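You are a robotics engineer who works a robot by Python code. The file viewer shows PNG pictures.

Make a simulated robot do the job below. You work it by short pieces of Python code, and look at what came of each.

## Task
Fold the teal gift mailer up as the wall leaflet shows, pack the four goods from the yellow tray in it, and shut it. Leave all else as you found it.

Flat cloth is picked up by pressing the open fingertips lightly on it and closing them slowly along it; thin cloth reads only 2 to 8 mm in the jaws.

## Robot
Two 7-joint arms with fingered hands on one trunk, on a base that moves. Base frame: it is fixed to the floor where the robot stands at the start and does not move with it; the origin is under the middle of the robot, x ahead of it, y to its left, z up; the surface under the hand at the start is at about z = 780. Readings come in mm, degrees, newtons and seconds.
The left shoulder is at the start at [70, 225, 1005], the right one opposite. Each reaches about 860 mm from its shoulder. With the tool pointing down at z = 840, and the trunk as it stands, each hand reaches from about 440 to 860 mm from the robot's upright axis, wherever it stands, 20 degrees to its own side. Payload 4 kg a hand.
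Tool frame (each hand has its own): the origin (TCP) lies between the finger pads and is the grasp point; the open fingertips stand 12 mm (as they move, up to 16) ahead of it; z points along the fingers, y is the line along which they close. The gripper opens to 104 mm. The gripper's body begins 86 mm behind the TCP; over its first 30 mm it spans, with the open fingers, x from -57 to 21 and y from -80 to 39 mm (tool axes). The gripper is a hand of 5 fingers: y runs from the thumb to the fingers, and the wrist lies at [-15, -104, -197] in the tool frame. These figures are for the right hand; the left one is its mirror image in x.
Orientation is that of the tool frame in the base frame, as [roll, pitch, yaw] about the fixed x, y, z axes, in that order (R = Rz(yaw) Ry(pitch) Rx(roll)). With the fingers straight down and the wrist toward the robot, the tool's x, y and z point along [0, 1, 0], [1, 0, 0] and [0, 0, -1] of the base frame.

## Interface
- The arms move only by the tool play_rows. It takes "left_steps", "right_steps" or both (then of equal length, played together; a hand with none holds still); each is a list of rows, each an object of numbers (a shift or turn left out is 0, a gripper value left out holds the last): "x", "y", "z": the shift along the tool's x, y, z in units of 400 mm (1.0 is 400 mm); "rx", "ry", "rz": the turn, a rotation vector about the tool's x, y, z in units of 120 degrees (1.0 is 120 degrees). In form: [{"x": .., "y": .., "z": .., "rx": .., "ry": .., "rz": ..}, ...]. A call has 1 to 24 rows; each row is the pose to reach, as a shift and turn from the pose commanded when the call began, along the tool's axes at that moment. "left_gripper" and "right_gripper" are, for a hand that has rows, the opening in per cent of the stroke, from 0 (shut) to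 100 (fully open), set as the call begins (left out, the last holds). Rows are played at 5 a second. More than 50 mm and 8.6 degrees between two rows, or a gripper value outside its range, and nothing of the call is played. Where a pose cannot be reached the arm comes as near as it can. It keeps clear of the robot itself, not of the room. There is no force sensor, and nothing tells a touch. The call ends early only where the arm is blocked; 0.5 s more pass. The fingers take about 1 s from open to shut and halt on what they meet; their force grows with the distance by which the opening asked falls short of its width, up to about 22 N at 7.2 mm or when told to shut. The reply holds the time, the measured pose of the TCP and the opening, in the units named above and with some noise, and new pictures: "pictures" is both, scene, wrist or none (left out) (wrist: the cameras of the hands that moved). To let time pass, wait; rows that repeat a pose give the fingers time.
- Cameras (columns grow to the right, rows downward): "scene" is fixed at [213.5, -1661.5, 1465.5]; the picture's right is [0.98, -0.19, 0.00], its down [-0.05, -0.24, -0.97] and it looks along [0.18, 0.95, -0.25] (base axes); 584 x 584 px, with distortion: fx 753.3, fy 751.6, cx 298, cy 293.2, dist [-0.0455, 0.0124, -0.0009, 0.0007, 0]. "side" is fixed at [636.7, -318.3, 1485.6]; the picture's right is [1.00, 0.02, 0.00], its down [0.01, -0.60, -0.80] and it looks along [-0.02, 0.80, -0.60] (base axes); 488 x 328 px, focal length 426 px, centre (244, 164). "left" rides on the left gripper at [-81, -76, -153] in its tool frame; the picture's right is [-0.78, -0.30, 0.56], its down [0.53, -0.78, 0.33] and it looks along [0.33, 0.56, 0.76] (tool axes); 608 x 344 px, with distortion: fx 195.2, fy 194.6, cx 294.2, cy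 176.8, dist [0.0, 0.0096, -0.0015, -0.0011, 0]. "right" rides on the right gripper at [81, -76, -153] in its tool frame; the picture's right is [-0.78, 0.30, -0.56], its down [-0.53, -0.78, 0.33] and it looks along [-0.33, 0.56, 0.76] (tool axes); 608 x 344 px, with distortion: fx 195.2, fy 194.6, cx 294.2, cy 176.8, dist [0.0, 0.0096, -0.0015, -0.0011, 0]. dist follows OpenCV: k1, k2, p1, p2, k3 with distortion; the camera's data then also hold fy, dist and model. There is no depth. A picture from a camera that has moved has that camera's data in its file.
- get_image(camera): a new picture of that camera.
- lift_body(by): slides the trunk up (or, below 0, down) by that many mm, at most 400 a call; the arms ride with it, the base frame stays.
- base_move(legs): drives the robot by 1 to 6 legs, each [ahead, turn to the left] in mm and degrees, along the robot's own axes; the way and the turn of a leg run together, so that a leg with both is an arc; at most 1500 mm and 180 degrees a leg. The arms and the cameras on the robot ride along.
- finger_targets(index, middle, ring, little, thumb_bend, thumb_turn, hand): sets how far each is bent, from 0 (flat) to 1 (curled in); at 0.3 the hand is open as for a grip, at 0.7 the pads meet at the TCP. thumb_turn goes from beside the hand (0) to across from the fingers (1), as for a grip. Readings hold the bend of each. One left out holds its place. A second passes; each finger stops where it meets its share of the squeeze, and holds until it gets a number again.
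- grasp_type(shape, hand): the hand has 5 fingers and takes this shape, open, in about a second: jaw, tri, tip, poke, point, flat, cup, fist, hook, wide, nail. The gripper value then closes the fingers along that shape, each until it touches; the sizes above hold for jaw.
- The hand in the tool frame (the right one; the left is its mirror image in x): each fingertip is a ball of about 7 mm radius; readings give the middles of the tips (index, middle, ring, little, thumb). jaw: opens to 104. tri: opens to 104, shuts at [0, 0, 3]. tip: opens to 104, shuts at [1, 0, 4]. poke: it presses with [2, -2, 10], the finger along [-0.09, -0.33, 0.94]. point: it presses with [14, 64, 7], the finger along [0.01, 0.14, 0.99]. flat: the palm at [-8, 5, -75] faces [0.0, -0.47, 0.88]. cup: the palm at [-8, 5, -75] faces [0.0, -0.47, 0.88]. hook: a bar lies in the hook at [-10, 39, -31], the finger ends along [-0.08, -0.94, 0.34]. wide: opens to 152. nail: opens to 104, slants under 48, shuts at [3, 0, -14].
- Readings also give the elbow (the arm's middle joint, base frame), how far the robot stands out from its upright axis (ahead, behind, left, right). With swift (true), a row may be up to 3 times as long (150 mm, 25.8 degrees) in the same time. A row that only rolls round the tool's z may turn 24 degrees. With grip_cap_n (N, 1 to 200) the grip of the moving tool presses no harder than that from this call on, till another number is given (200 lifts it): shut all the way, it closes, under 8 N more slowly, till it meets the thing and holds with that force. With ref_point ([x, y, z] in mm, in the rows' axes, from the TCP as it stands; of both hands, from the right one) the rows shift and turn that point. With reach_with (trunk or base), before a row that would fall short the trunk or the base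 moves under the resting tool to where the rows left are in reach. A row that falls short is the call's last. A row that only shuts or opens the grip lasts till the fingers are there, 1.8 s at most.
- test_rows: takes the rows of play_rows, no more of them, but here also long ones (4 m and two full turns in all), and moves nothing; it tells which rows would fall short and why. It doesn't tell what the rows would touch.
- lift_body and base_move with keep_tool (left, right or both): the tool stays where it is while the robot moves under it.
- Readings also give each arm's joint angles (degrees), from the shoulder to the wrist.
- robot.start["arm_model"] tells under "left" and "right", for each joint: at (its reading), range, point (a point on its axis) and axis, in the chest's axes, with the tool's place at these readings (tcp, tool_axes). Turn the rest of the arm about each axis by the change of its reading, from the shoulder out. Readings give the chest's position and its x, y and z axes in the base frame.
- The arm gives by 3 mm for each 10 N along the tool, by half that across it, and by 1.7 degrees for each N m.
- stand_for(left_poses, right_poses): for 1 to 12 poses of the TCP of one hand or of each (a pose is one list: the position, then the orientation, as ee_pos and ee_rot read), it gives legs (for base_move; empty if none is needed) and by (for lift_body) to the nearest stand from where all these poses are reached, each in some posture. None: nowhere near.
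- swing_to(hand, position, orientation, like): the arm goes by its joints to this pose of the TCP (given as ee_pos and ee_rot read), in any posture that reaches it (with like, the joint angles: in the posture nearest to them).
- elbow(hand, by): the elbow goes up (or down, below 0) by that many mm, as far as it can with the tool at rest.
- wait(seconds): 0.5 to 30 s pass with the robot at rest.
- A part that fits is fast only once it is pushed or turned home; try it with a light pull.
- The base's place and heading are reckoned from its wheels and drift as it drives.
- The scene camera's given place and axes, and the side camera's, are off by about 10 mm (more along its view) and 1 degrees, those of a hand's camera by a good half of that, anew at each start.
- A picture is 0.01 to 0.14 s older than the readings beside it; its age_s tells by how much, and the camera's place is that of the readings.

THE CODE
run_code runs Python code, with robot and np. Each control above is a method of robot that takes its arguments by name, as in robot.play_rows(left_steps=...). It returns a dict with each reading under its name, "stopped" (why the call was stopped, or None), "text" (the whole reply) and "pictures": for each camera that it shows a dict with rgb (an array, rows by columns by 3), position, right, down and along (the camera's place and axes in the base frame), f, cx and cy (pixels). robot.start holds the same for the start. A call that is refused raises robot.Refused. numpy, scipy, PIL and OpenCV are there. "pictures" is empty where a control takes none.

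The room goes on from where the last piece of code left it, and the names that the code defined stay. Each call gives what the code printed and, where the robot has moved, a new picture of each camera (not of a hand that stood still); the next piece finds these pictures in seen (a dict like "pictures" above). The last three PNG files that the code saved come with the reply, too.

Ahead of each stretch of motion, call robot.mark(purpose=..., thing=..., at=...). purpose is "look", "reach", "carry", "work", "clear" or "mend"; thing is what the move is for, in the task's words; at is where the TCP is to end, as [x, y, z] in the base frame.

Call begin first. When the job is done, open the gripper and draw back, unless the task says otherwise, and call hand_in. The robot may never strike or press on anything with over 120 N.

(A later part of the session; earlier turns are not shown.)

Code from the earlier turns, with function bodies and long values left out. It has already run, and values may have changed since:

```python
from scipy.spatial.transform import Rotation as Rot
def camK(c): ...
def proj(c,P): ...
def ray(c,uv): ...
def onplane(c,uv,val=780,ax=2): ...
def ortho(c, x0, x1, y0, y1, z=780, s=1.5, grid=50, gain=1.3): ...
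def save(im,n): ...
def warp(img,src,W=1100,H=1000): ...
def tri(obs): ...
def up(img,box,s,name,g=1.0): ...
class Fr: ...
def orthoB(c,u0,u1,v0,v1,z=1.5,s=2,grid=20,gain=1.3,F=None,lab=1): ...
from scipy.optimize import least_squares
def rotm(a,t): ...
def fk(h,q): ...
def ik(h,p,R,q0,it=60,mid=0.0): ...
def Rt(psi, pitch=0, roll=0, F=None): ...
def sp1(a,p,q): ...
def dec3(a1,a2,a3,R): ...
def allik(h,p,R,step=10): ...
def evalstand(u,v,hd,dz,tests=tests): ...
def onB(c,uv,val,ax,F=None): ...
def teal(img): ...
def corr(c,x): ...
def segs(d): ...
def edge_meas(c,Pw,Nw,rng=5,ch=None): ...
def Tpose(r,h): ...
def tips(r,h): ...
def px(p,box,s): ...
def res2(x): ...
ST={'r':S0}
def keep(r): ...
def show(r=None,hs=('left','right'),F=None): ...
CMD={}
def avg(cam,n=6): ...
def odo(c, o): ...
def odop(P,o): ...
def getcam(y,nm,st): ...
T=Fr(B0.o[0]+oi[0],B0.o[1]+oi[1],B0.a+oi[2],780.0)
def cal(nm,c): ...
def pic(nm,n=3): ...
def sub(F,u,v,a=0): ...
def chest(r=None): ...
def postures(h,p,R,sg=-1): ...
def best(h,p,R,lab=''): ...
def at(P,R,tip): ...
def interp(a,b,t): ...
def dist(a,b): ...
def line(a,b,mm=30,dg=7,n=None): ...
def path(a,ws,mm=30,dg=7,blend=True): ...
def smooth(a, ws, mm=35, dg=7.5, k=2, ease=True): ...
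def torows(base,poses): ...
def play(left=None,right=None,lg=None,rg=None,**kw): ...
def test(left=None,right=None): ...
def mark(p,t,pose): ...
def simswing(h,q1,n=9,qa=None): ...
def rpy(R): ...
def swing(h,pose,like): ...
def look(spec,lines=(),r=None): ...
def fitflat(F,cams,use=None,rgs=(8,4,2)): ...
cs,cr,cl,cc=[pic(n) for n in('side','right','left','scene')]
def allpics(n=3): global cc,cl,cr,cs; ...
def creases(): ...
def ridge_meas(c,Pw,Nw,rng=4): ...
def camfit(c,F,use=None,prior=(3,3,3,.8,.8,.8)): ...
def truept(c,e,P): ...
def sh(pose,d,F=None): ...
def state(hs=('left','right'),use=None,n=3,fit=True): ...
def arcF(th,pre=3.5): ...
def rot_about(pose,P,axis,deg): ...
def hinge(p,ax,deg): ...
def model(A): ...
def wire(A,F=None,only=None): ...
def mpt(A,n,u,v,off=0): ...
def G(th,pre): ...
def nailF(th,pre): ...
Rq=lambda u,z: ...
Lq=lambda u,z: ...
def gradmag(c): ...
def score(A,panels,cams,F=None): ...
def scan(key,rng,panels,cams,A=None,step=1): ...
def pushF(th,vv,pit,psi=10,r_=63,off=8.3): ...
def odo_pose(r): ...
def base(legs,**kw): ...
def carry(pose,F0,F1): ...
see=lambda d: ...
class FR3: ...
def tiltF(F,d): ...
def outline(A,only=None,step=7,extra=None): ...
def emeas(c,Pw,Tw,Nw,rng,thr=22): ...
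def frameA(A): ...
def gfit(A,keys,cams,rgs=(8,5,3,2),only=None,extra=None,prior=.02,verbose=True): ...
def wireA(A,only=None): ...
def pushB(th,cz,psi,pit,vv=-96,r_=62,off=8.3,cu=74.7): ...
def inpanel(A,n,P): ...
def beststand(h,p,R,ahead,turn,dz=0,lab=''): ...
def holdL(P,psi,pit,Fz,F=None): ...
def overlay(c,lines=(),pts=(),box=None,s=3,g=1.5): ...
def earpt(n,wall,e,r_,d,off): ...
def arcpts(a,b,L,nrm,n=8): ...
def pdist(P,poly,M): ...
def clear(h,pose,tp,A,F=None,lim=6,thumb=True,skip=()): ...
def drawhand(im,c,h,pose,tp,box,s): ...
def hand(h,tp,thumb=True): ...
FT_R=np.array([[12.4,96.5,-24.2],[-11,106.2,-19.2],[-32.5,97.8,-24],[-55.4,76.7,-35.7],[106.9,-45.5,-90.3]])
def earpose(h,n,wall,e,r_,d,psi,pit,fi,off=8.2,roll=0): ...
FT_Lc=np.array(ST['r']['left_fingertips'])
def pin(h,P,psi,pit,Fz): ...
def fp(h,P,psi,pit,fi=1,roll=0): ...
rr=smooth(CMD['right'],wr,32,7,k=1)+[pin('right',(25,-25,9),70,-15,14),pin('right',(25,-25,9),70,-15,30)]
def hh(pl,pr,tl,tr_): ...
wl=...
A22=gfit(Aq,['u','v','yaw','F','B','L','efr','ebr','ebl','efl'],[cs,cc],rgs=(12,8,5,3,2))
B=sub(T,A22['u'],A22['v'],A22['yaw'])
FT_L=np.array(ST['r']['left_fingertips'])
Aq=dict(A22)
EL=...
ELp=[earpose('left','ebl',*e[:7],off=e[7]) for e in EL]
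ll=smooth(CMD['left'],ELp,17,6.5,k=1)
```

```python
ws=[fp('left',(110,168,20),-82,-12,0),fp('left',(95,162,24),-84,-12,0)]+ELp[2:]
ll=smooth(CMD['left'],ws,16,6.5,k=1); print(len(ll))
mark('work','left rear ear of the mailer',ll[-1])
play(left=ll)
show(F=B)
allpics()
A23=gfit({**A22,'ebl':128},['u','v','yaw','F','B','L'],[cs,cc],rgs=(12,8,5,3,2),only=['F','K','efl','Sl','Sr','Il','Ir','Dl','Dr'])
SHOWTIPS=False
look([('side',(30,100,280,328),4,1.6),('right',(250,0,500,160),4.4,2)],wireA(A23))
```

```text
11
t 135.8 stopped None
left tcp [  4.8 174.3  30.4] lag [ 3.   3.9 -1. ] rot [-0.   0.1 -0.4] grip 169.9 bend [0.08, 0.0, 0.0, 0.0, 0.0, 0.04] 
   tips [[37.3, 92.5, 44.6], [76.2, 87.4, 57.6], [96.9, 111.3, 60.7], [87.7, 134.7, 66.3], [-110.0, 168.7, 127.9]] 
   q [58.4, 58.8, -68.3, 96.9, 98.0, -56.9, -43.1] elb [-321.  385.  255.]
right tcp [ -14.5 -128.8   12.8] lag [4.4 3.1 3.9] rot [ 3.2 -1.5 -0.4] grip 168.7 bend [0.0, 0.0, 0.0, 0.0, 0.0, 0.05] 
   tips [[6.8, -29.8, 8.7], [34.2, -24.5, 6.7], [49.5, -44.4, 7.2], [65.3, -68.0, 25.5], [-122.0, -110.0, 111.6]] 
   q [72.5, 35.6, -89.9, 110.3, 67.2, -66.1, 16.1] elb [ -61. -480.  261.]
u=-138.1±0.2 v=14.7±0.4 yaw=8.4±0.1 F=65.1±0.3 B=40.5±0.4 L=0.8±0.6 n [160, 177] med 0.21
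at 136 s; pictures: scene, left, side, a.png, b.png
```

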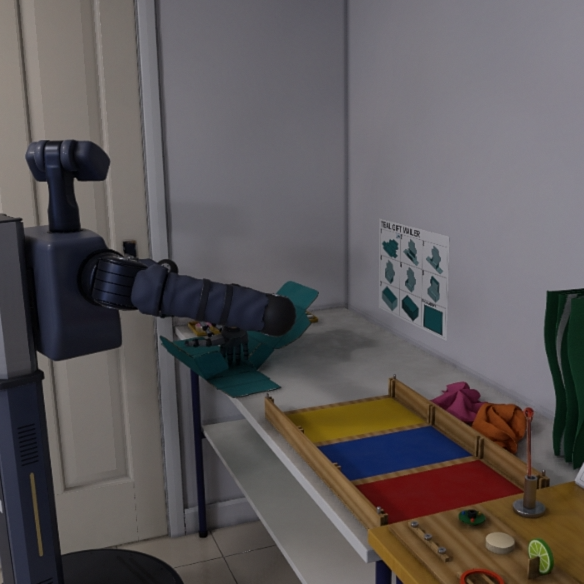

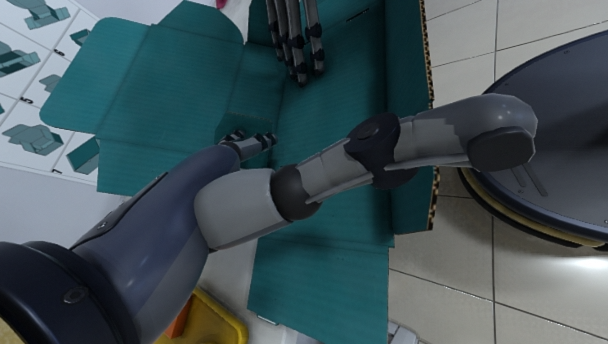

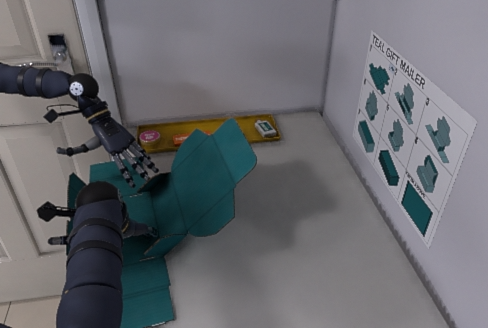

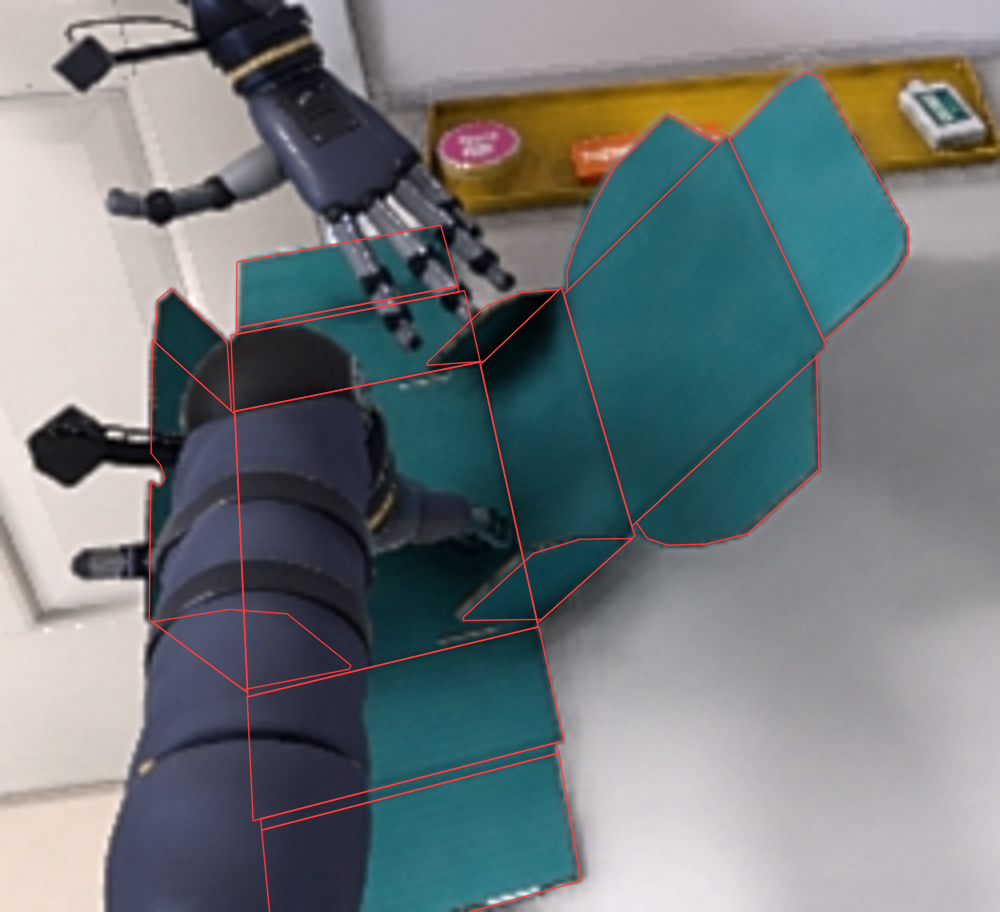

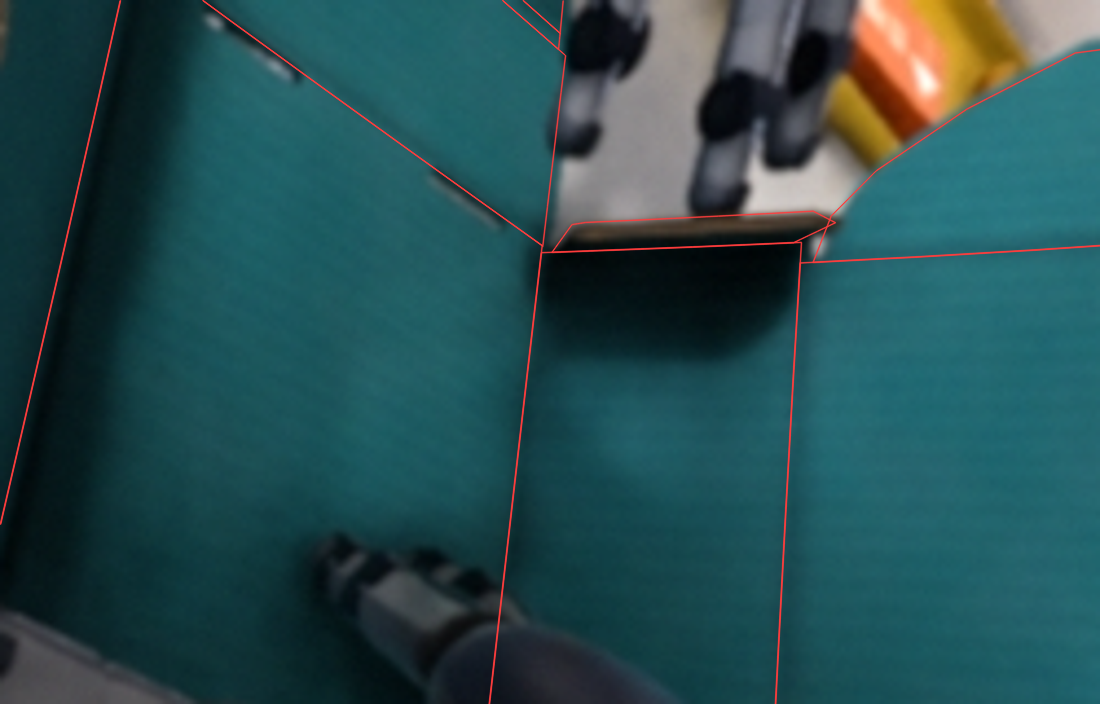

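```python
FT_L=np.array(ST['r']['left_fingertips']); print(FT_L)
def handle(h,pose,tp):
    P,R,N=hand(h,tp); Q=T.l(P@pose[1].T+pose[0]); d=np.linalg.norm(Q-np.c_[np.clip(Q[:,0],-425,-295),np.clip(Q[:,1],410,470),np.full(len(Q),237)],axis=1)-R-8
    return round(d.min()), round((455-Q[:,1]-R).min())
Aq={**A23,'B':48,'ebl':64}
EF=[(65,-1,34,52,-85,0,3,14),(70,22,34,56,-85,0,3,7.5),(72,45,32,42,-85,0,2,8),(71,66,30,38,-87,0,1,8),(69,90,30,46,-92,0,1,8),(66,112,30,47,-100,0,1,8),(64,132,30,47,-108,0,1,8)]
EFp=[earpose('left','efl',*e[:7],off=e[7]) for e in EF]
for e,p in zip(EF,EFp):
    print(e,B.l(p[0]+p[1]@FT_L[1]).round(),clear('left',p,FT_L,{**Aq,'F':e[0],'efl':e[1]},lim=8),handle('left',p,FT_L),round(hh(p,CMD['right'],FT_L,FT_R)))
tr=[fp('left',*a) for a in(((62,128,58),-66,-2),((35,175,58),-74,-7),((-60,200,52),-82,-10),((-142,198,40),-84,-8),((-150,160,30),-85,-3))]
ll0=smooth(CMD['left'],tr+[sh(EFp[0],[-6,0,0])],32,7,k=1)
for p in ll0: print(B.l(p[0]+p[1]@FT_L[1]).round(),clear('left',p,FT_L,Aq,lim=10),handle('left',p,FT_L))
test(left=ll0+path(EFp[0],EFp[1:],20,6)); best('left',*ll0[-3])
```

```text
[[ -12.2   87.2  -14.2]
 [  19.1  110.8  -27.2]
 [  48.9  100.3  -30.4]
 [  52.5   75.4  -36. ]
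 [-102.7  -51.8  -97.3]]
(65, -1, 34, 52, -85, 0, 3, 14) [-133.  124.   18.] ['efl:l5 -3'] (49, 88) 188
(70, 22, 34, 56, -85, 0, 3, 7.5) [-103.  127.   30.] ['efl:r8 -7'] (37, 81) 179
(72, 45, 32, 42, -85, 0, 2, 8) [-90. 133.  37.] ['efl:r8 -0'] (27, 74) 180
(71, 66, 30, 38, -87, 0, 1, 8) [-55. 133.  41.] ['efl:r8 -1'] (28, 66) 167
(69, 90, 30, 46, -92, 0, 1, 8) [-43. 118.  47.] ['efl:m8 0'] (54, 76) 152
(66, 112, 30, 47, -100, 0, 1, 8) [-44. 100.  49.] ['efl:m8 0'] (83, 92) 136
(64, 132, 30, 47, -108, 0, 1, 8) [-52.  85.  47.] ['efl:m8 0'] (89, 111) 118
[70. 97. 58.] ['ebl:r7 -8'] (97, 125)
[ 63. 122.  58.] ['ebl:m6 -5'] (77, 97)
[ 52. 146.  58.] ['ebl:m8 -0'] (61, 73)
[ 36. 169.  58.] [] (48, 54)
[  7. 182.  56.] [] (28, 45)
[-26. 191.  54.] [] (8, 41)
[-58. 198.  52.] ['WALL 38'] (-8, 38)
[-89. 199.  48.] ['WALL 39'] (-12, 39)
[-119.  198.   43.] [] (-11, 41)
[-143.  186.   37.] [] (-4, 49)
[-148.  161.   30.] [] (16, 64)
[-143.  136.   22.] ['efl:l6 8'] (38, 81)
[-139.  124.   18.] ['efl:l5 3'] (50, 89)
every row is in reach
left fingertips at the last pose, as now bent (base frame): [[231.0, 461.0, 814.0], [260.0, 437.0, 828.0], [294.0, 449.0, 831.0], [297.0, 474.0, 836.0], [138.0, 598.0, 898.0]]
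 left 17 mg 35 q [ -1  77 -13 109 106 -73 -81] elb [-665.  349.  266.] wrist [-359.  351.  212.]
at 136 s; pictures: scene, side
```

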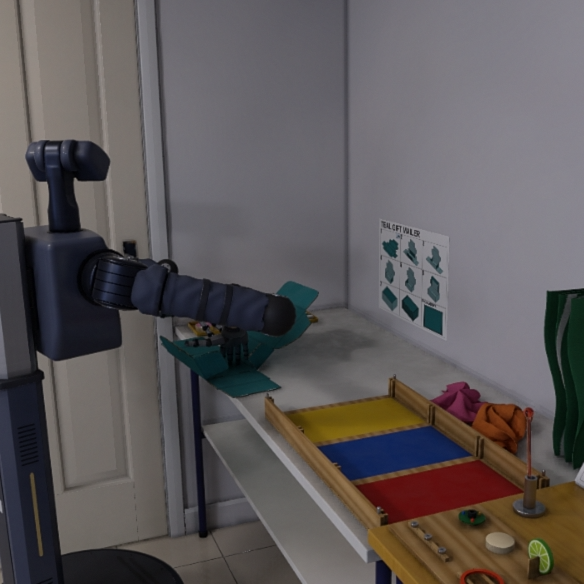

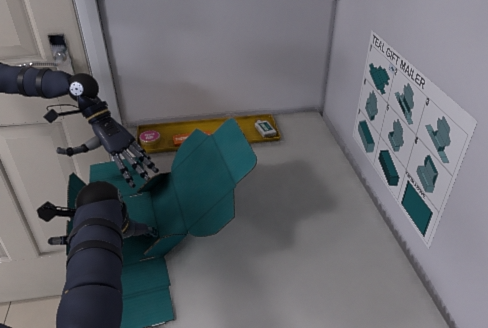

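```python
EF=[(65,-1,34,46,-62,-3,2,9),(70,22,33,48,-63,-3,2,8),(72,45,32,44,-68,-3,2,8),(71,66,30,44,-78,-3,1,8),(69,90,30,47,-90,-2,1,8),(66,112,30,47,-100,0,1,8),(64,132,30,47,-108,0,1,8)]
EFp=[earpose('left','efl',*e[:7],off=e[7]) for e in EF]
for e,p in zip(EF,EFp):
    print(e,B.l(p[0]+p[1]@FT_L[1]).round(),clear('left',p,FT_L,{**Aq,'F':e[0],'efl':e[1]},lim=8),handle('left',p,FT_L),round(hh(p,CMD['right'],FT_L,FT_R)))
tr=[fp('left',*a) for a in(((60,128,62),-62,-3),((25,152,85),-62,-6),((-60,145,104),-62,-8),((-140,138,98),-62,-8),((-146,138,55),-62,-5))]
ll0=smooth(CMD['left'],tr+[sh(EFp[0],[-8,0,0])],32,7,k=1)
for p in ll0: print(B.l(p[0]+p[1]@FT_L[1]).round(),clear('left',p,FT_L,Aq,lim=10),handle('left',p,FT_L))
test(left=ll0+path(EFp[0],EFp[1:],20,7)); best('left',*ll0[-3])
```

```text
(65, -1, 34, 46, -62, -3, 2, 9) [-119.  133.   25.] ['efl:r8 0'] (73, 122) 194
(70, 22, 33, 48, -63, -3, 2, 8) [-98. 135.  33.] ['efl:r8 -0'] (64, 115) 185
(72, 45, 32, 44, -68, -3, 2, 8) [-84. 126.  37.] ['efl:r8 -0'] (60, 112) 172
(71, 66, 30, 44, -78, -3, 1, 8) [-50. 136.  43.] ['efl:m8 -0'] (31, 82) 169
(69, 90, 30, 47, -90, -2, 1, 8) [-42. 118.  47.] ['efl:m8 0'] (54, 83) 152
(66, 112, 30, 47, -100, 0, 1, 8) [-44. 100.  49.] ['efl:m8 0'] (83, 92) 136
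(64, 132, 30, 47, -108, 0, 1, 8) [-52.  85.  47.] ['efl:m8 0'] (89, 111) 118
[69. 99. 60.] ['ebl:r7 -8'] (97, 127)
[ 58. 126.  64.] ['ebl:m7 -1'] (74, 104)
[ 38. 143.  76.] ['ebl:m8 8'] (59, 95)
[ 12. 150.  88.] [] (55, 95)
[-18. 148.  95.] [] (63, 103)
[-48. 146. 101.] [] (75, 112)
[-79. 143. 102.] [] (83, 120)
[-110.  141.  100.] [] (88, 127)
[-138.  138.   90.] [] (88, 132)
[-144.  138.   63.] [] (76, 128)
[-135.  135.   37.] ['efl:r8 9'] (73, 125)
[-127.  133.   25.] ['efl:r8 8'] (74, 123)
every row is in reach
left fingertips at the last pose, as now bent (base frame): [[231.0, 461.0, 814.0], [260.0, 437.0, 828.0], [294.0, 449.0, 831.0], [297.0, 474.0, 836.0], [138.0, 598.0, 898.0]]
 left 14 mg 14 q [-19  49  24 130  84 -93 -49] elb [-710.  266.  143.] wrist [-420.  287.  253.]
at 136 s; pictures: scene, side
```

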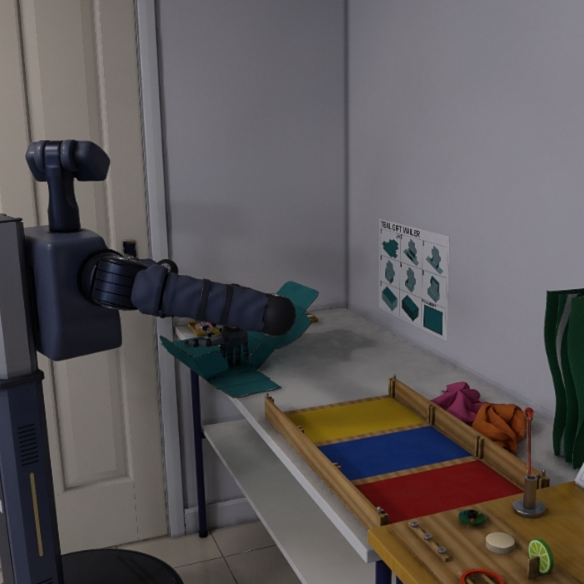

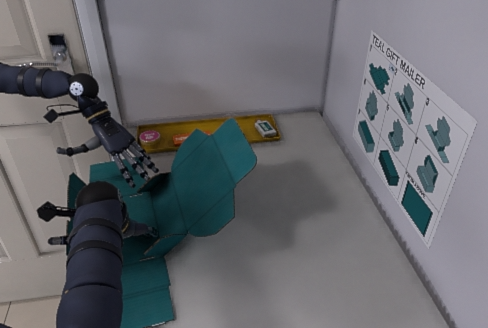

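```python
mark('reach','left front ear of the mailer',ll0[-1])
play(left=ll0)
show(F=B)
allpics()
A24=gfit({**A23,'B':48,'ebl':64},['u','v','yaw','F','B','L','ebl','efl','ebr'],[cs,cc],rgs=(12,8,5,3,2))
SHOWTIPS=True
look([('side',(0,70,280,328),3.8,1.5)],wireA(A24))
```

```text
t 138.9 stopped None
left tcp [-193.9  224.4    3.4] lag [ 3.   1.4 -0.7] rot [ 0.1 -0.2 -0.1] grip 169.9 bend [0.08, 0.0, 0.0, 0.0, 0.0, 0.04] 
   tips [[-163.6, 141.1, 13.0], [-134.0, 135.5, 17.7], [-103.1, 157.3, 28.7], [-111.4, 180.7, 35.6], [-307.6, 217.1, 102.5]] 
   q [46.8, 92.1, -76.7, 123.7, 104.5, -40.5, -56.3] elb [-481.  416.  344.]
right tcp [ -14.5 -128.8   12.7] lag [4.4 3.1 3.8] rot [ 3.1 -1.4 -0.4] grip 168.7 bend [0.0, 0.0, 0.0, 0.0, 0.0, 0.05] 
   tips [[6.8, -29.8, 8.5], [34.3, -24.2, 6.6], [49.4, -44.4, 6.9], [65.4, -68.0, 25.1], [-121.7, -109.9, 111.7]] 
   q [72.5, 35.6, -89.9, 110.2, 67.2, -66.1, 16.1] elb [ -61. -480.  261.]
u=-138.1±0.2 v=14.6±0.4 yaw=8.4±0.1 F=64.7±0.4 B=40.7±0.4 L=0.5±0.5 ebl=71.1±1.6 efl=-0.1±0.5 ebr=63.9±0.7 n [192, 175] med 0.21
at 139 s; pictures: scene, left, side, a.png
```

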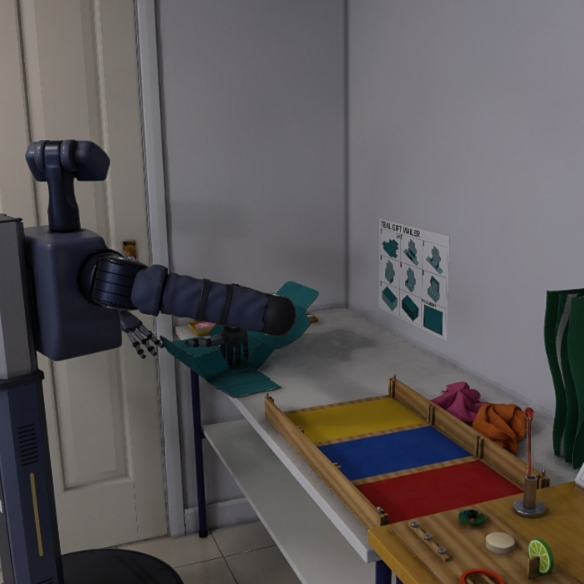

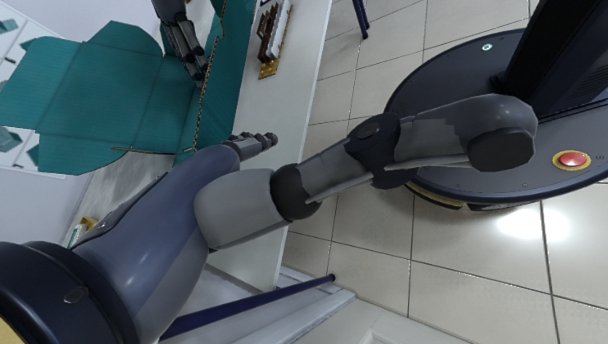

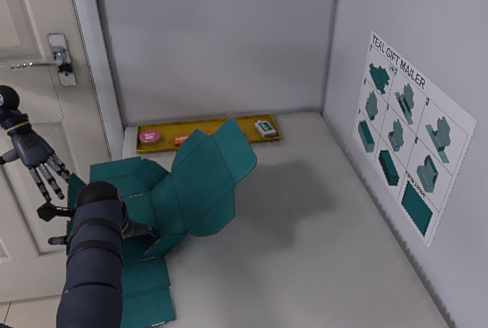

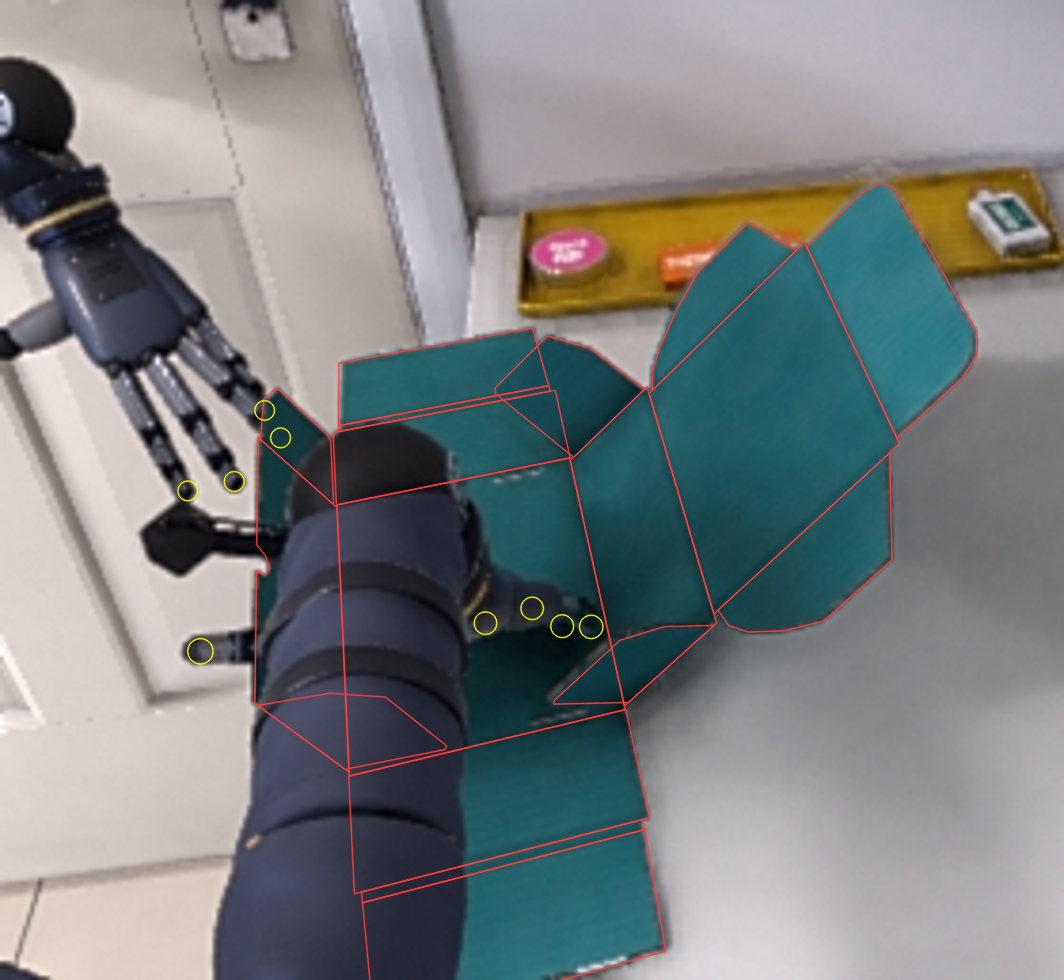

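```python
print(A24)
show(F=B)
```

```text
{'F': 64.71726845785486, 'efl': -0.1341944533372604, 'efr': 67.0, 'u': -138.12709841190411, 'v': 14.605262097377246, 'yaw': 8.400017108533065, 'tilt': 0, 'B': 40.66204147986442, 'ebr': 63.94229558797451, 'L': 0.5180877071961736, 'Dr': 1.7317742485288186, 'K': 0, 'roll': 0, 'z': 0, 'Sr': -0.6306488300100574, 'ebl': 71.09794138435383}
t 138.9 stopped None
left tcp [-193.9  224.4    3.4] lag [ 3.   1.4 -0.7] rot [ 0.1 -0.2 -0.1] grip 169.9 bend [0.08, 0.0, 0.0, 0.0, 0.0, 0.04] 
   tips [[-163.6, 141.1, 13.0], [-134.0, 135.5, 17.7], [-103.1, 157.3, 28.7], [-111.4, 180.7, 35.6], [-307.6, 217.1, 102.5]] 
   q [46.8, 92.1, -76.7, 123.7, 104.5, -40.5, -56.3] elb [-481.  416.  344.]
right tcp [ -14.5 -128.8   12.7] lag [4.4 3.1 3.8] rot [ 3.1 -1.4 -0.4] grip 168.7 bend [0.0, 0.0, 0.0, 0.0, 0.0, 0.05] 
   tips [[6.8, -29.8, 8.5], [34.3, -24.2, 6.6], [49.4, -44.4, 6.9], [65.4, -68.0, 25.1], [-121.7, -109.9, 111.7]] 
   q [72.5, 35.6, -89.9, 110.2, 67.2, -66.1, 16.1] elb [ -61. -480.  261.]
at 139 s; pictures: none, as the robot has not moved
```

```python
for p in EFp:
    tipp=B.l(p[0]+p[1]@FT_L[1]); print(tipp.round(1), clear('left',p,FT_L,A24), handle('left',p,FT_L), round(hh(p,CMD['right'],FT_L,FT_R)))
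look([('side',None,2,1.0),('scene',None,1.5,1.0),('left',None,1.5,1.0)])
```

```text
[-119.4  133.    25.4] ['efl:r8 1'] (73, 122) 194
[-97.9 135.1  33.4] ['efl:r5 -4'] (64, 115) 185
[-84.1 126.3  37.1] ['efl:m5 -5'] (60, 112) 172
[-49.5 135.5  42.9] ['efl:i8 -5'] (31, 82) 169
[-41.6 118.3  47.4] [] (54, 83) 152
[-44.4 100.1  48.8] [] (83, 92) 136
[-51.6  84.8  47.1] [] (89, 111) 118
at 139 s; pictures: a.png, b.png, c.png
```

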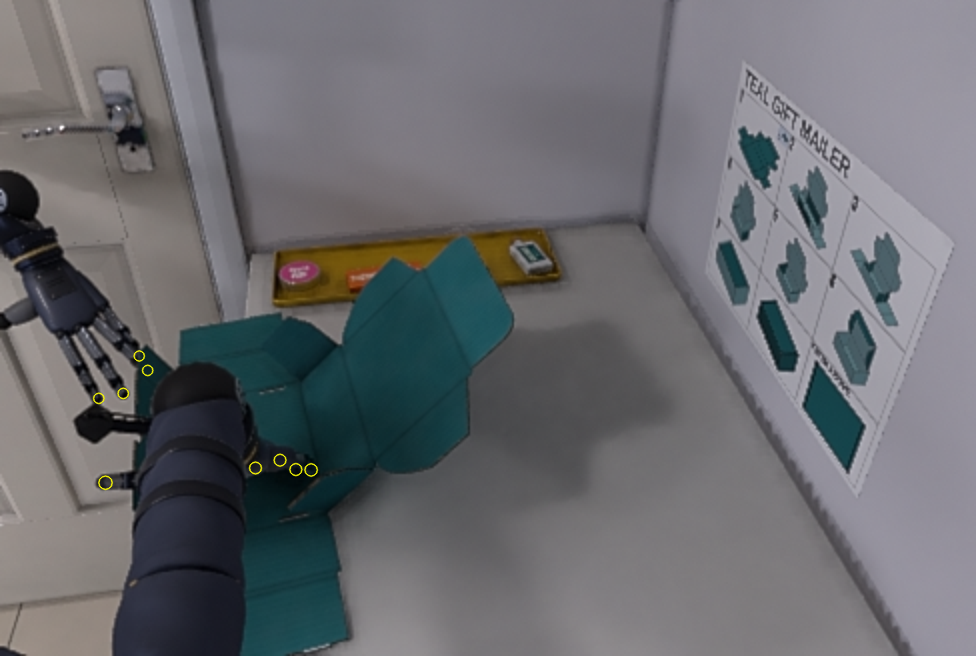

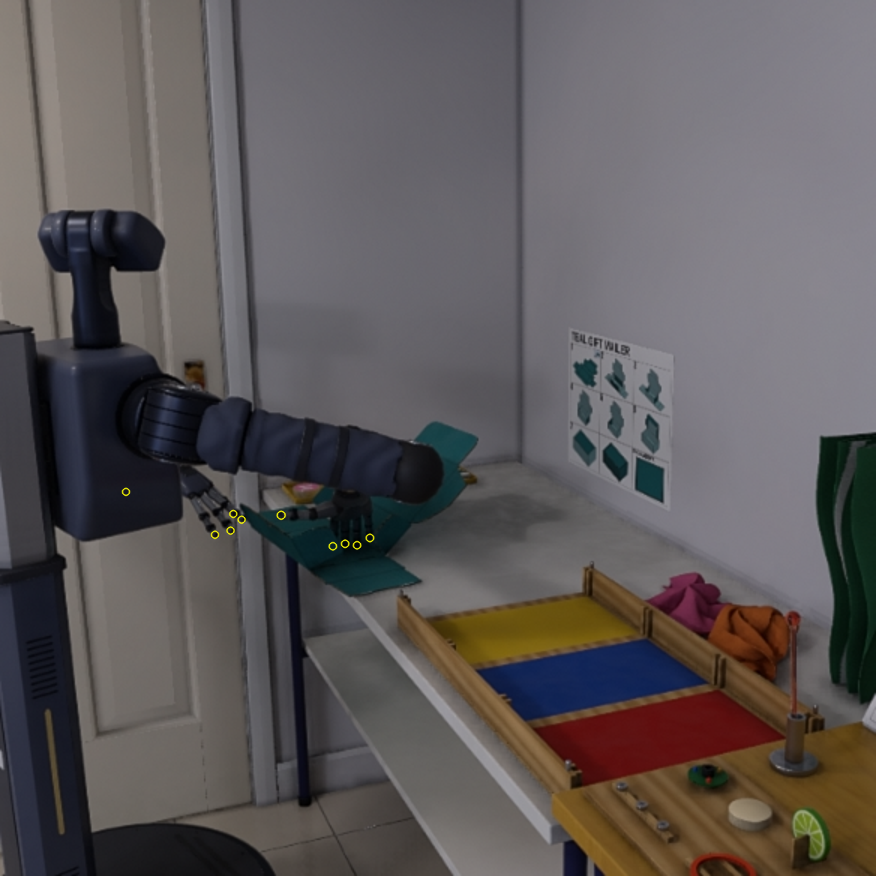

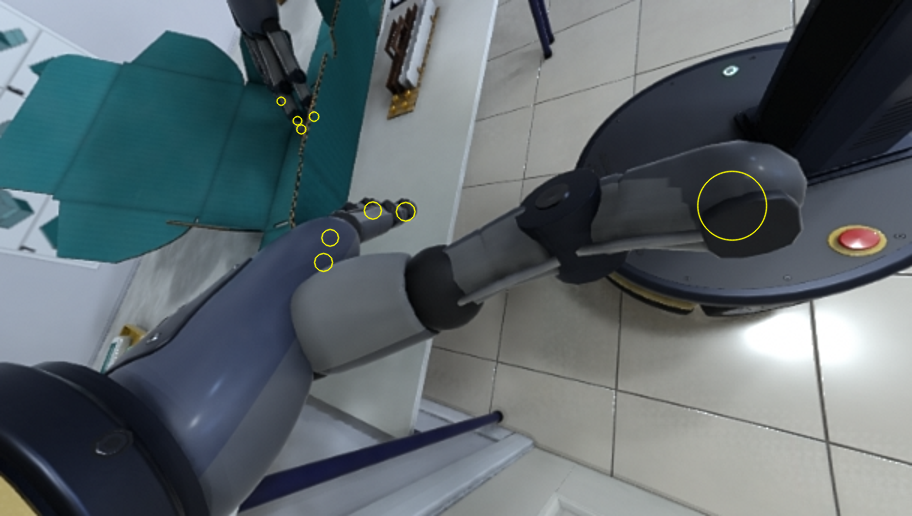

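```python
def ang(R,F=None):
    F=F or B; M=F.R.T@R
    def f(x): return Rot.from_matrix(Rt(x[0],x[1],x[2],F=F).T@R).as_rotvec()
    y=M[:,1]; o=least_squares(f,[np.degrees(np.arctan2(y[1],y[0])),0,0]); return o.x.round(1)
for p in EFp: print(ang(p[1]))
EF2=list(EFp)
# turn the 4th pose a little for more room to the door handle
a=ang(EFp[3][1]); tipw=EFp[3][0]+EFp[3][1]@FT_L[2]
S=smooth(CMD['left'],EF2,17,6.5,k=1)
print(len(S),[handle('left',p,FT_L) for p in S])
test(left=S)
```

```text
[-62.  -3.   0.]
[-63.  -3.   0.]
[-68.  -3.  -0.]
[-78.  -3.  -0.]
[-90.  -2.  -0.]
[-100.    0.    0.]
[-108.    0.    0.]
13 [(72, 122), (67, 118), (63, 114), (58, 109), (50, 102), (42, 94), (35, 86), (35, 82), (46, 82), (64, 86), (84, 92), (86, 104), (89, 111)]
every row is in reach
left fingertips at the last pose, as now bent (base frame): [[231.0, 461.0, 814.0], [256.0, 443.0, 820.0], [294.0, 449.0, 831.0], [297.0, 474.0, 836.0], [138.0, 598.0, 897.0]]
at 139 s; pictures: scene, side
```

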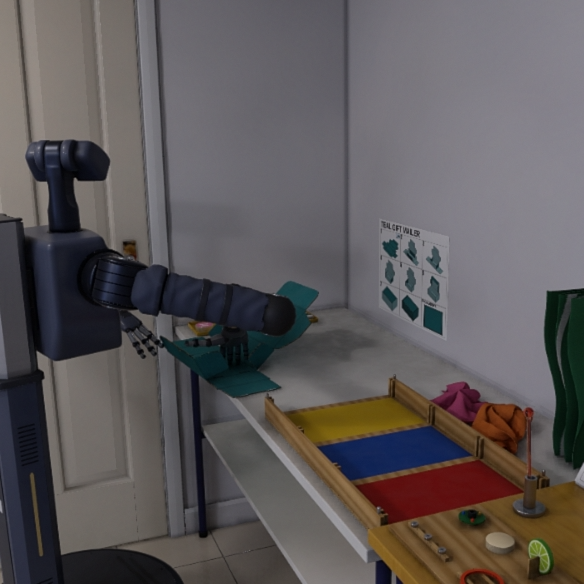

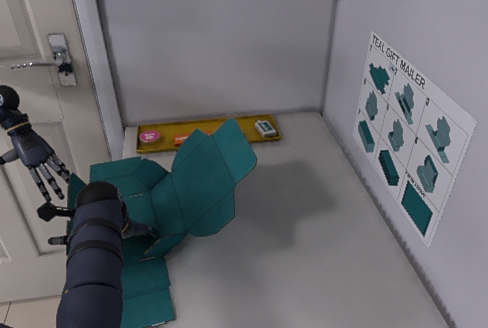

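```python
def nearq(h,pose,q0):
    s=postures(h,pose[0],pose[1])
    if not s: return None
    return min(s,key=lambda x:np.abs(x[1]-q0).sum())
def armclr(h,pose,e):
    W=pose[0]+pose[1]@np.array([15 if h=='left' else -15,-104,-197]); Q=T.l(np.array([W*(1-s)+e*s for s in np.linspace(0,1,12)]))
    d=np.linalg.norm(Q-np.c_[np.clip(Q[:,0],-425,-295),np.clip(Q[:,1],410,470),np.full(len(Q),237)],axis=1)-45-8
    return round(d.min()),round((458-Q[:,1]-50).min())
q=np.array(ST['r']['left_joint angles'])
for p in S:
    m,q,e=nearq('left',p,q); print(round(m),q.round(),T.l(e).round(),armclr('left',p,e))
```

```text
21 [ 31.  91. -61. 123. 105. -41. -56.] [-672.  357.  343.] (55, 51)
23 [-15.  83.  -7. 121. 100. -51. -54.] [-677.  352.  299.] (51, 56)
26 [ -6.  75. -10. 118.  96. -62. -54.] [-671.  344.  254.] (48, 64)
29 [  7.  74. -21. 115.  98. -64. -56.] [-652.  348.  253.] (40, 60)
33 [ 18.  73. -30. 111. 100. -66. -60.] [-634.  352.  252.] (31, 56)
37 [ 27.  72. -39. 107. 102. -68. -63.] [-616.  355.  253.] (24, 53)
41 [ 36.  70. -46. 103. 104. -70. -67.] [-597.  356.  253.] (16, 52)
42 [ 43.  67. -53.  99. 105. -73. -72.] [-575.  357.  253.] (12, 51)
39 [ 49.  64. -58.  95. 107. -76. -77.] [-551.  355.  251.] (12, 53)
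35 [ 53.  60. -61.  90. 108. -80. -82.] [-528.  351.  249.] (14, 57)
32 [ 56.  57. -63.  87. 109. -83. -87.] [-507.  346.  245.] (18, 62)
29 [ 58.  53. -65.  84. 109. -86. -90.] [-487.  339.  241.] (23, 69)
27 [ 58.  52. -65.  83. 108. -88. -92.] [-478.  335.  239.] (28, 73)
at 139 s; pictures: none, as the robot has not moved
```

```python
def econtact(h,pose,tp,A,n,lo=-5,hi=140,step=1):
    # largest angle of panel n at which the hand still penetrates -> the angle the hand pushes it to
    P,R,N=hand(h,tp); Q=B.l(P@pose[1].T+pose[0]); last=None
    for e in np.arange(lo,hi,step):
        poly,M=model({**A,n:e})[n]; d=pdist(Q,poly,M)-R-1
        if d.min()<0: last=(e,N[d.argmin()],(np.r_[Q[d.argmin()],1]@np.linalg.inv(M).T)[:3].round())
    return last
for p in EFp: print(econtact('left',p,FT_L,A24,'efl'), B.l(FT_L[:4]@p[1].T+p[0]).round().tolist())
```

```text
(np.int64(0), 'r8', array([-110.,  156.,   -8.])) [[-158.0, 140.0, 14.0], [-119.0, 133.0, 25.0], [-98.0, 156.0, 29.0], [-106.0, 180.0, 36.0]]
(np.int64(27), 'r8', array([-108.,  159.,   -8.])) [[-137.0, 142.0, 22.0], [-98.0, 135.0, 33.0], [-76.0, 158.0, 37.0], [-84.0, 181.0, 44.0]]
(np.int64(54), 'm8', array([-111.,  125.,   -8.])) [[-122.0, 137.0, 25.0], [-84.0, 126.0, 37.0], [-60.0, 147.0, 41.0], [-66.0, 171.0, 48.0]]
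(np.int64(69), 'm8', array([-102.,  157.,   -8.])) [[-85.0, 153.0, 31.0], [-50.0, 136.0, 43.0], [-23.0, 152.0, 47.0], [-24.0, 177.0, 54.0]]
(np.int64(91), 'm8', array([-102.,  160.,   -8.])) [[-73.0, 142.0, 35.0], [-42.0, 118.0, 47.0], [-12.0, 129.0, 51.0], [-8.0, 153.0, 57.0]]
(np.int64(112), 'm8', array([-105.,  159.,   -7.])) [[-71.0, 129.0, 36.0], [-44.0, 100.0, 49.0], [-13.0, 105.0, 52.0], [-5.0, 129.0, 58.0]]
(np.int64(133), 'm8', array([-107.,  157.,   -8.])) [[-74.0, 117.0, 34.0], [-52.0, 85.0, 47.0], [-20.0, 86.0, 50.0], [-9.0, 108.0, 56.0]]
at 139 s; pictures: none, as the robot has not moved
```

```python
ps=[-62,-63,-66,-72,-84,-97,-106]; pt=[-3,-5,-9,-14,-16,-16,-15]
EF2=[at(p[0]+p[1]@FT_L[1],Rt(a,b,F=B),FT_L[1]) for p,a,b in zip(EFp,ps,pt)]
for p in EF2:
    ec=econtact('left',p,FT_L,A24,'efl'); print(ec, clear('left',p,FT_L,{**A24,'efl':ec[0]},lim=8),round(hh(p,CMD['right'],FT_L,FT_R)))
S=smooth(CMD['left'],EF2,17,6.5,k=1)
q=np.array(ST['r']['left_joint angles'])
for p in S:
    m,q,e=nearq('left',p,q); print(round(m),q.round(),T.l(e).round(),armclr('left',p,e),handle('left',p,FT_L))
```

```text
(np.int64(0), 'r8', array([-110.,  156.,   -8.])) ['efl:r8 1'] 194
(np.int64(27), 'r8', array([-108.,  159.,   -8.])) ['efl:r8 1'] 185
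(np.int64(54), 'm8', array([-111.,  125.,   -8.])) ['efl:m8 1'] 172
(np.int64(69), 'm8', array([-102.,  157.,   -8.])) ['efl:m8 1'] 169
(np.int64(91), 'm8', array([-102.,  160.,   -8.])) ['efl:m8 1'] 152
(np.int64(112), 'm8', array([-105.,  159.,   -7.])) ['efl:m8 0'] 137
(np.int64(133), 'm8', array([-107.,  157.,   -8.])) ['efl:m8 1'] 119
21 [ 28.  91. -57. 123. 104. -41. -55.] [-672.  357.  343.] (55, 51) (73, 123)
22 [-12.  83.  -9. 122.  98. -53. -51.] [-675.  353.  299.] (54, 55) (71, 122)
24 [ -3.  74. -11. 120.  92. -65. -48.] [-666.  345.  254.] (54, 63) (73, 125)
25 [ 11.  74. -23. 119.  91. -68. -47.] [-644.  350.  252.] (51, 58) (76, 129)
28 [ 23.  72. -32. 116.  91. -72. -47.] [-624.  354.  252.] (47, 54) (76, 129)
31 [ 32.  71. -40. 113.  91. -74. -48.] [-605.  356.  253.] (41, 52) (75, 127)
34 [ 40.  69. -46. 110.  91. -77. -50.] [-585.  357.  254.] (36, 51) (76, 127)
35 [ 47.  66. -52. 107.  92. -80. -54.] [-562.  357.  254.] (34, 51) (85, 130)
32 [ 52.  63. -55. 104.  92. -83. -59.] [-540.  354.  254.] (32, 54) (98, 136)
30 [ 55.  60. -58. 102.  93. -85. -64.] [-522.  351.  253.] (31, 57) (111, 141)
28 [ 57.  57. -60.  99.  93. -87. -70.] [-505.  347.  251.] (30, 61) (124, 148)
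26 [ 59.  54. -61.  97.  94. -89. -75.] [-489.  342.  248.] (32, 66) (123, 156)
25 [ 59.  53. -61.  96.  94. -90. -77.] [-482.  339.  246.] (32, 69) (122, 161)
at 139 s; pictures: none, as the robot has not moved
```

```python
mark('work','left front ear of the mailer',S[-1])
r=play(left=S); show()
allpics()
A25=gfit({**A24,'efl':130},['u','v','yaw','F','efl','B','ebl'],[cs,cc])
look([('side',(40,90,280,328),4,1.6),('left',None,1.5,1.3),('scene',(130,260,340,410),5,1.6)],wireA(A25))
```

```text
t 142.1 stopped None
left tcp [-36.4 201.6  49.8] lag [2.2 1.9 0.3] rot [-0.2  0.3 -0.4] grip 169.8 bend [0.08, 0.0, 0.0, 0.0, 0.0, 0.04] 
   tips [[-72.9, 120.7, 41.5], [-56.0, 94.9, 41.2], [-18.3, 84.8, 55.8], [-7.4, 107.1, 65.0], [-127.0, 255.0, 158.3]] 
   q [68.4, 54.7, -73.9, 95.0, 99.6, -85.0, -78.9] elb [-288.  378.  276.]
right tcp [ -14.8 -126.    12.9] lag [4.1 5.9 4. ] rot [ 3.1 -1.4 -0.5] grip 168.8 bend [0.0, 0.0, 0.0, 0.0, 0.0, 0.05] 
   tips [[6.6, -27.1, 8.7], [34.1, -21.6, 6.8], [50.6, -41.7, 9.0], [65.2, -65.4, 25.3], [-122.0, -107.0, 111.9]] 
   q [72.5, 35.5, -89.8, 110.2, 67.3, -66.2, 16.2] elb [ -57. -477.  264.]
u=-137.3±0.2 v=15.6±0.4 yaw=8.0±0.1 F=62.2±0.6 efl=195.3±1.3 B=40.6±0.1 ebl=70.7±1.5 n [160, 148] med 0.2
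at 142 s; pictures: scene, left, side, a.png, b.png, c.png
```

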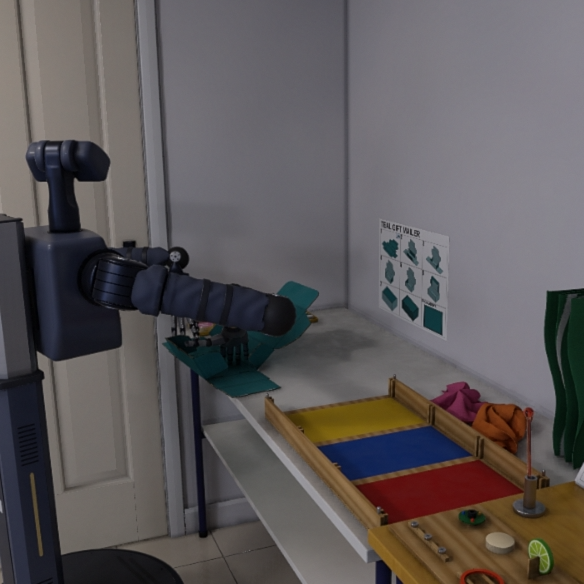

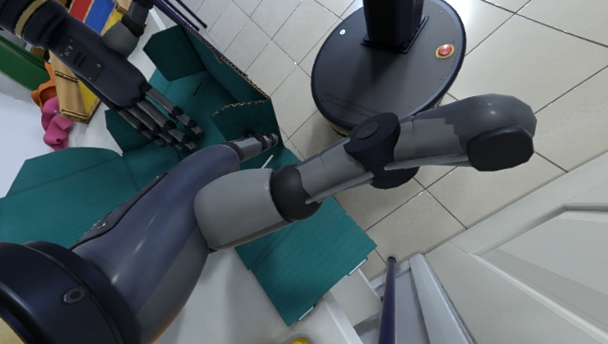

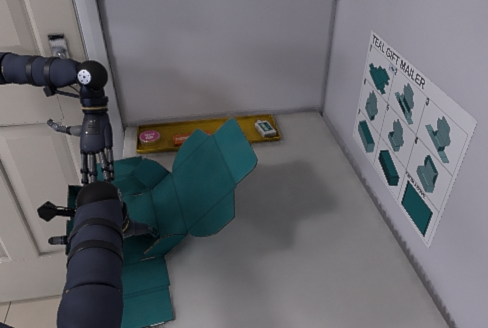

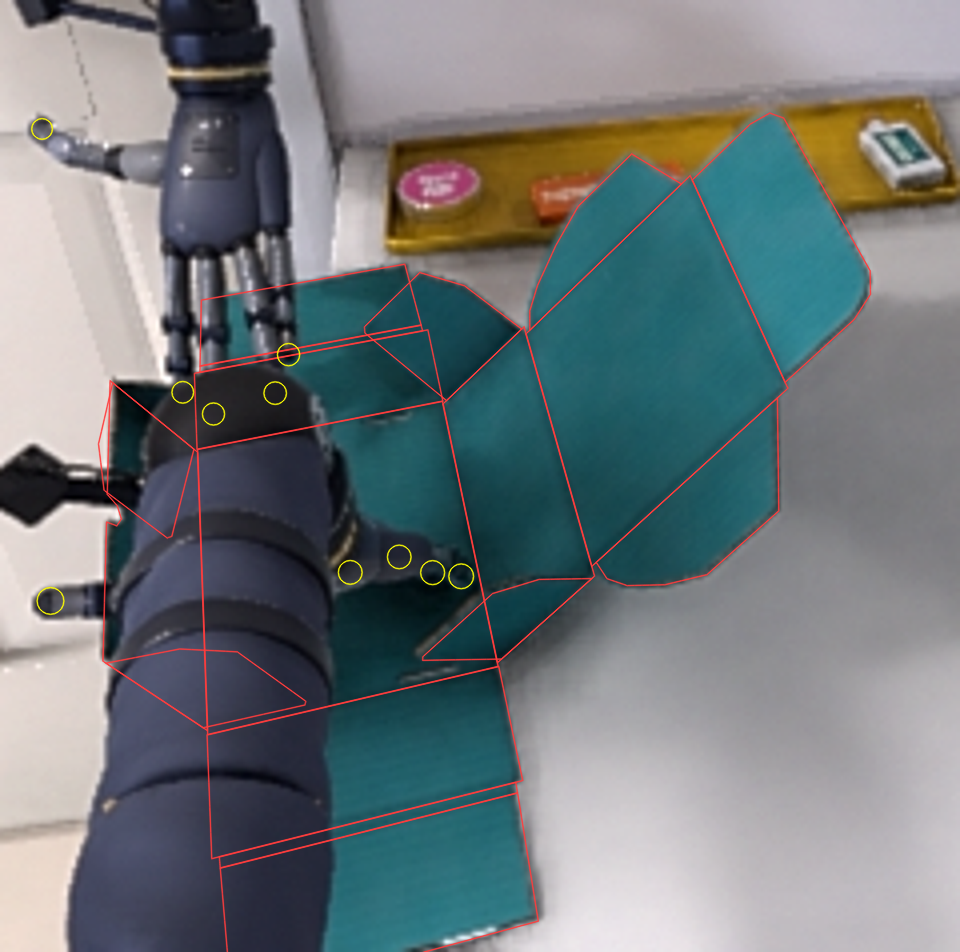

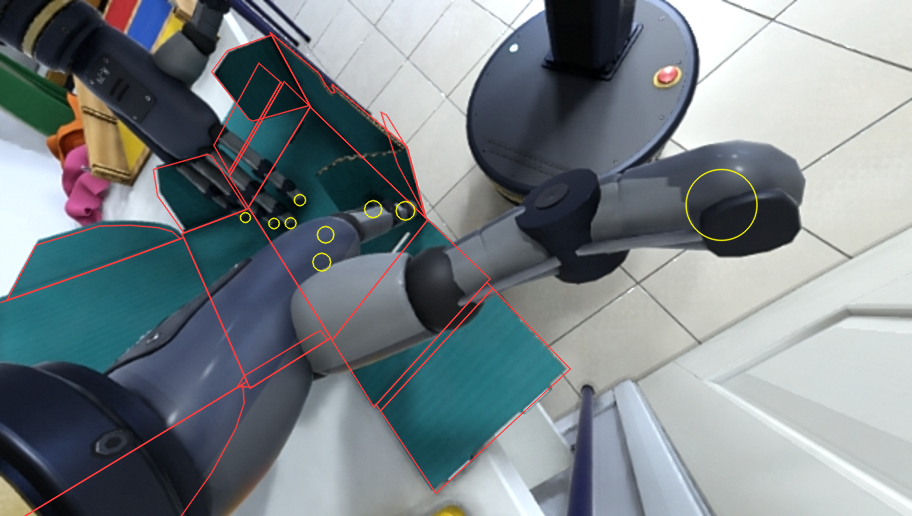

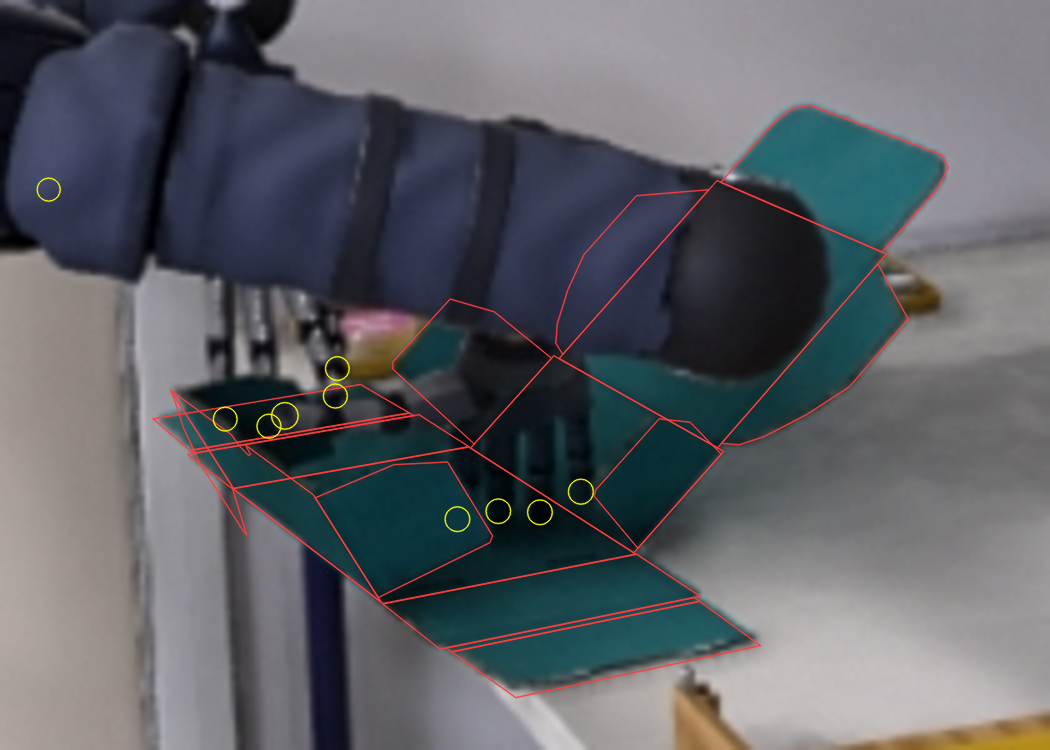

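```python
print(ST['r']['left_fingertips'] if 'left_fingertips' in ST['r'] else [k for k in ST['r']])
A25['efl']=125
ls=[]
for e in (110,120,130):
    poly,M=model({**A25,'efl':e})['efl']; ls.append(frameA(A25).w(np.r_[poly,poly[:1]]))
import builtins
w=wireA(A25); print(type(w),type(w[0]),np.shape(w[0]))
look([('left',(170,60,330,200),6,2.0)],ls)
save(overlay(pic('left'),[],[],(170,60,330,200),6,2.5),'b.png')
```

```text
[[-12.2, 87.2, -14.2], [11.3, 106.6, -19.1], [50.3, 101.9, -33.1], [54.4, 75.9, -35.8], [-102.4, -52.2, -98.1]]
<class 'list'> <class 'numpy.ndarray'> (5, 3)
at 142 s; pictures: a.png, b.png
```

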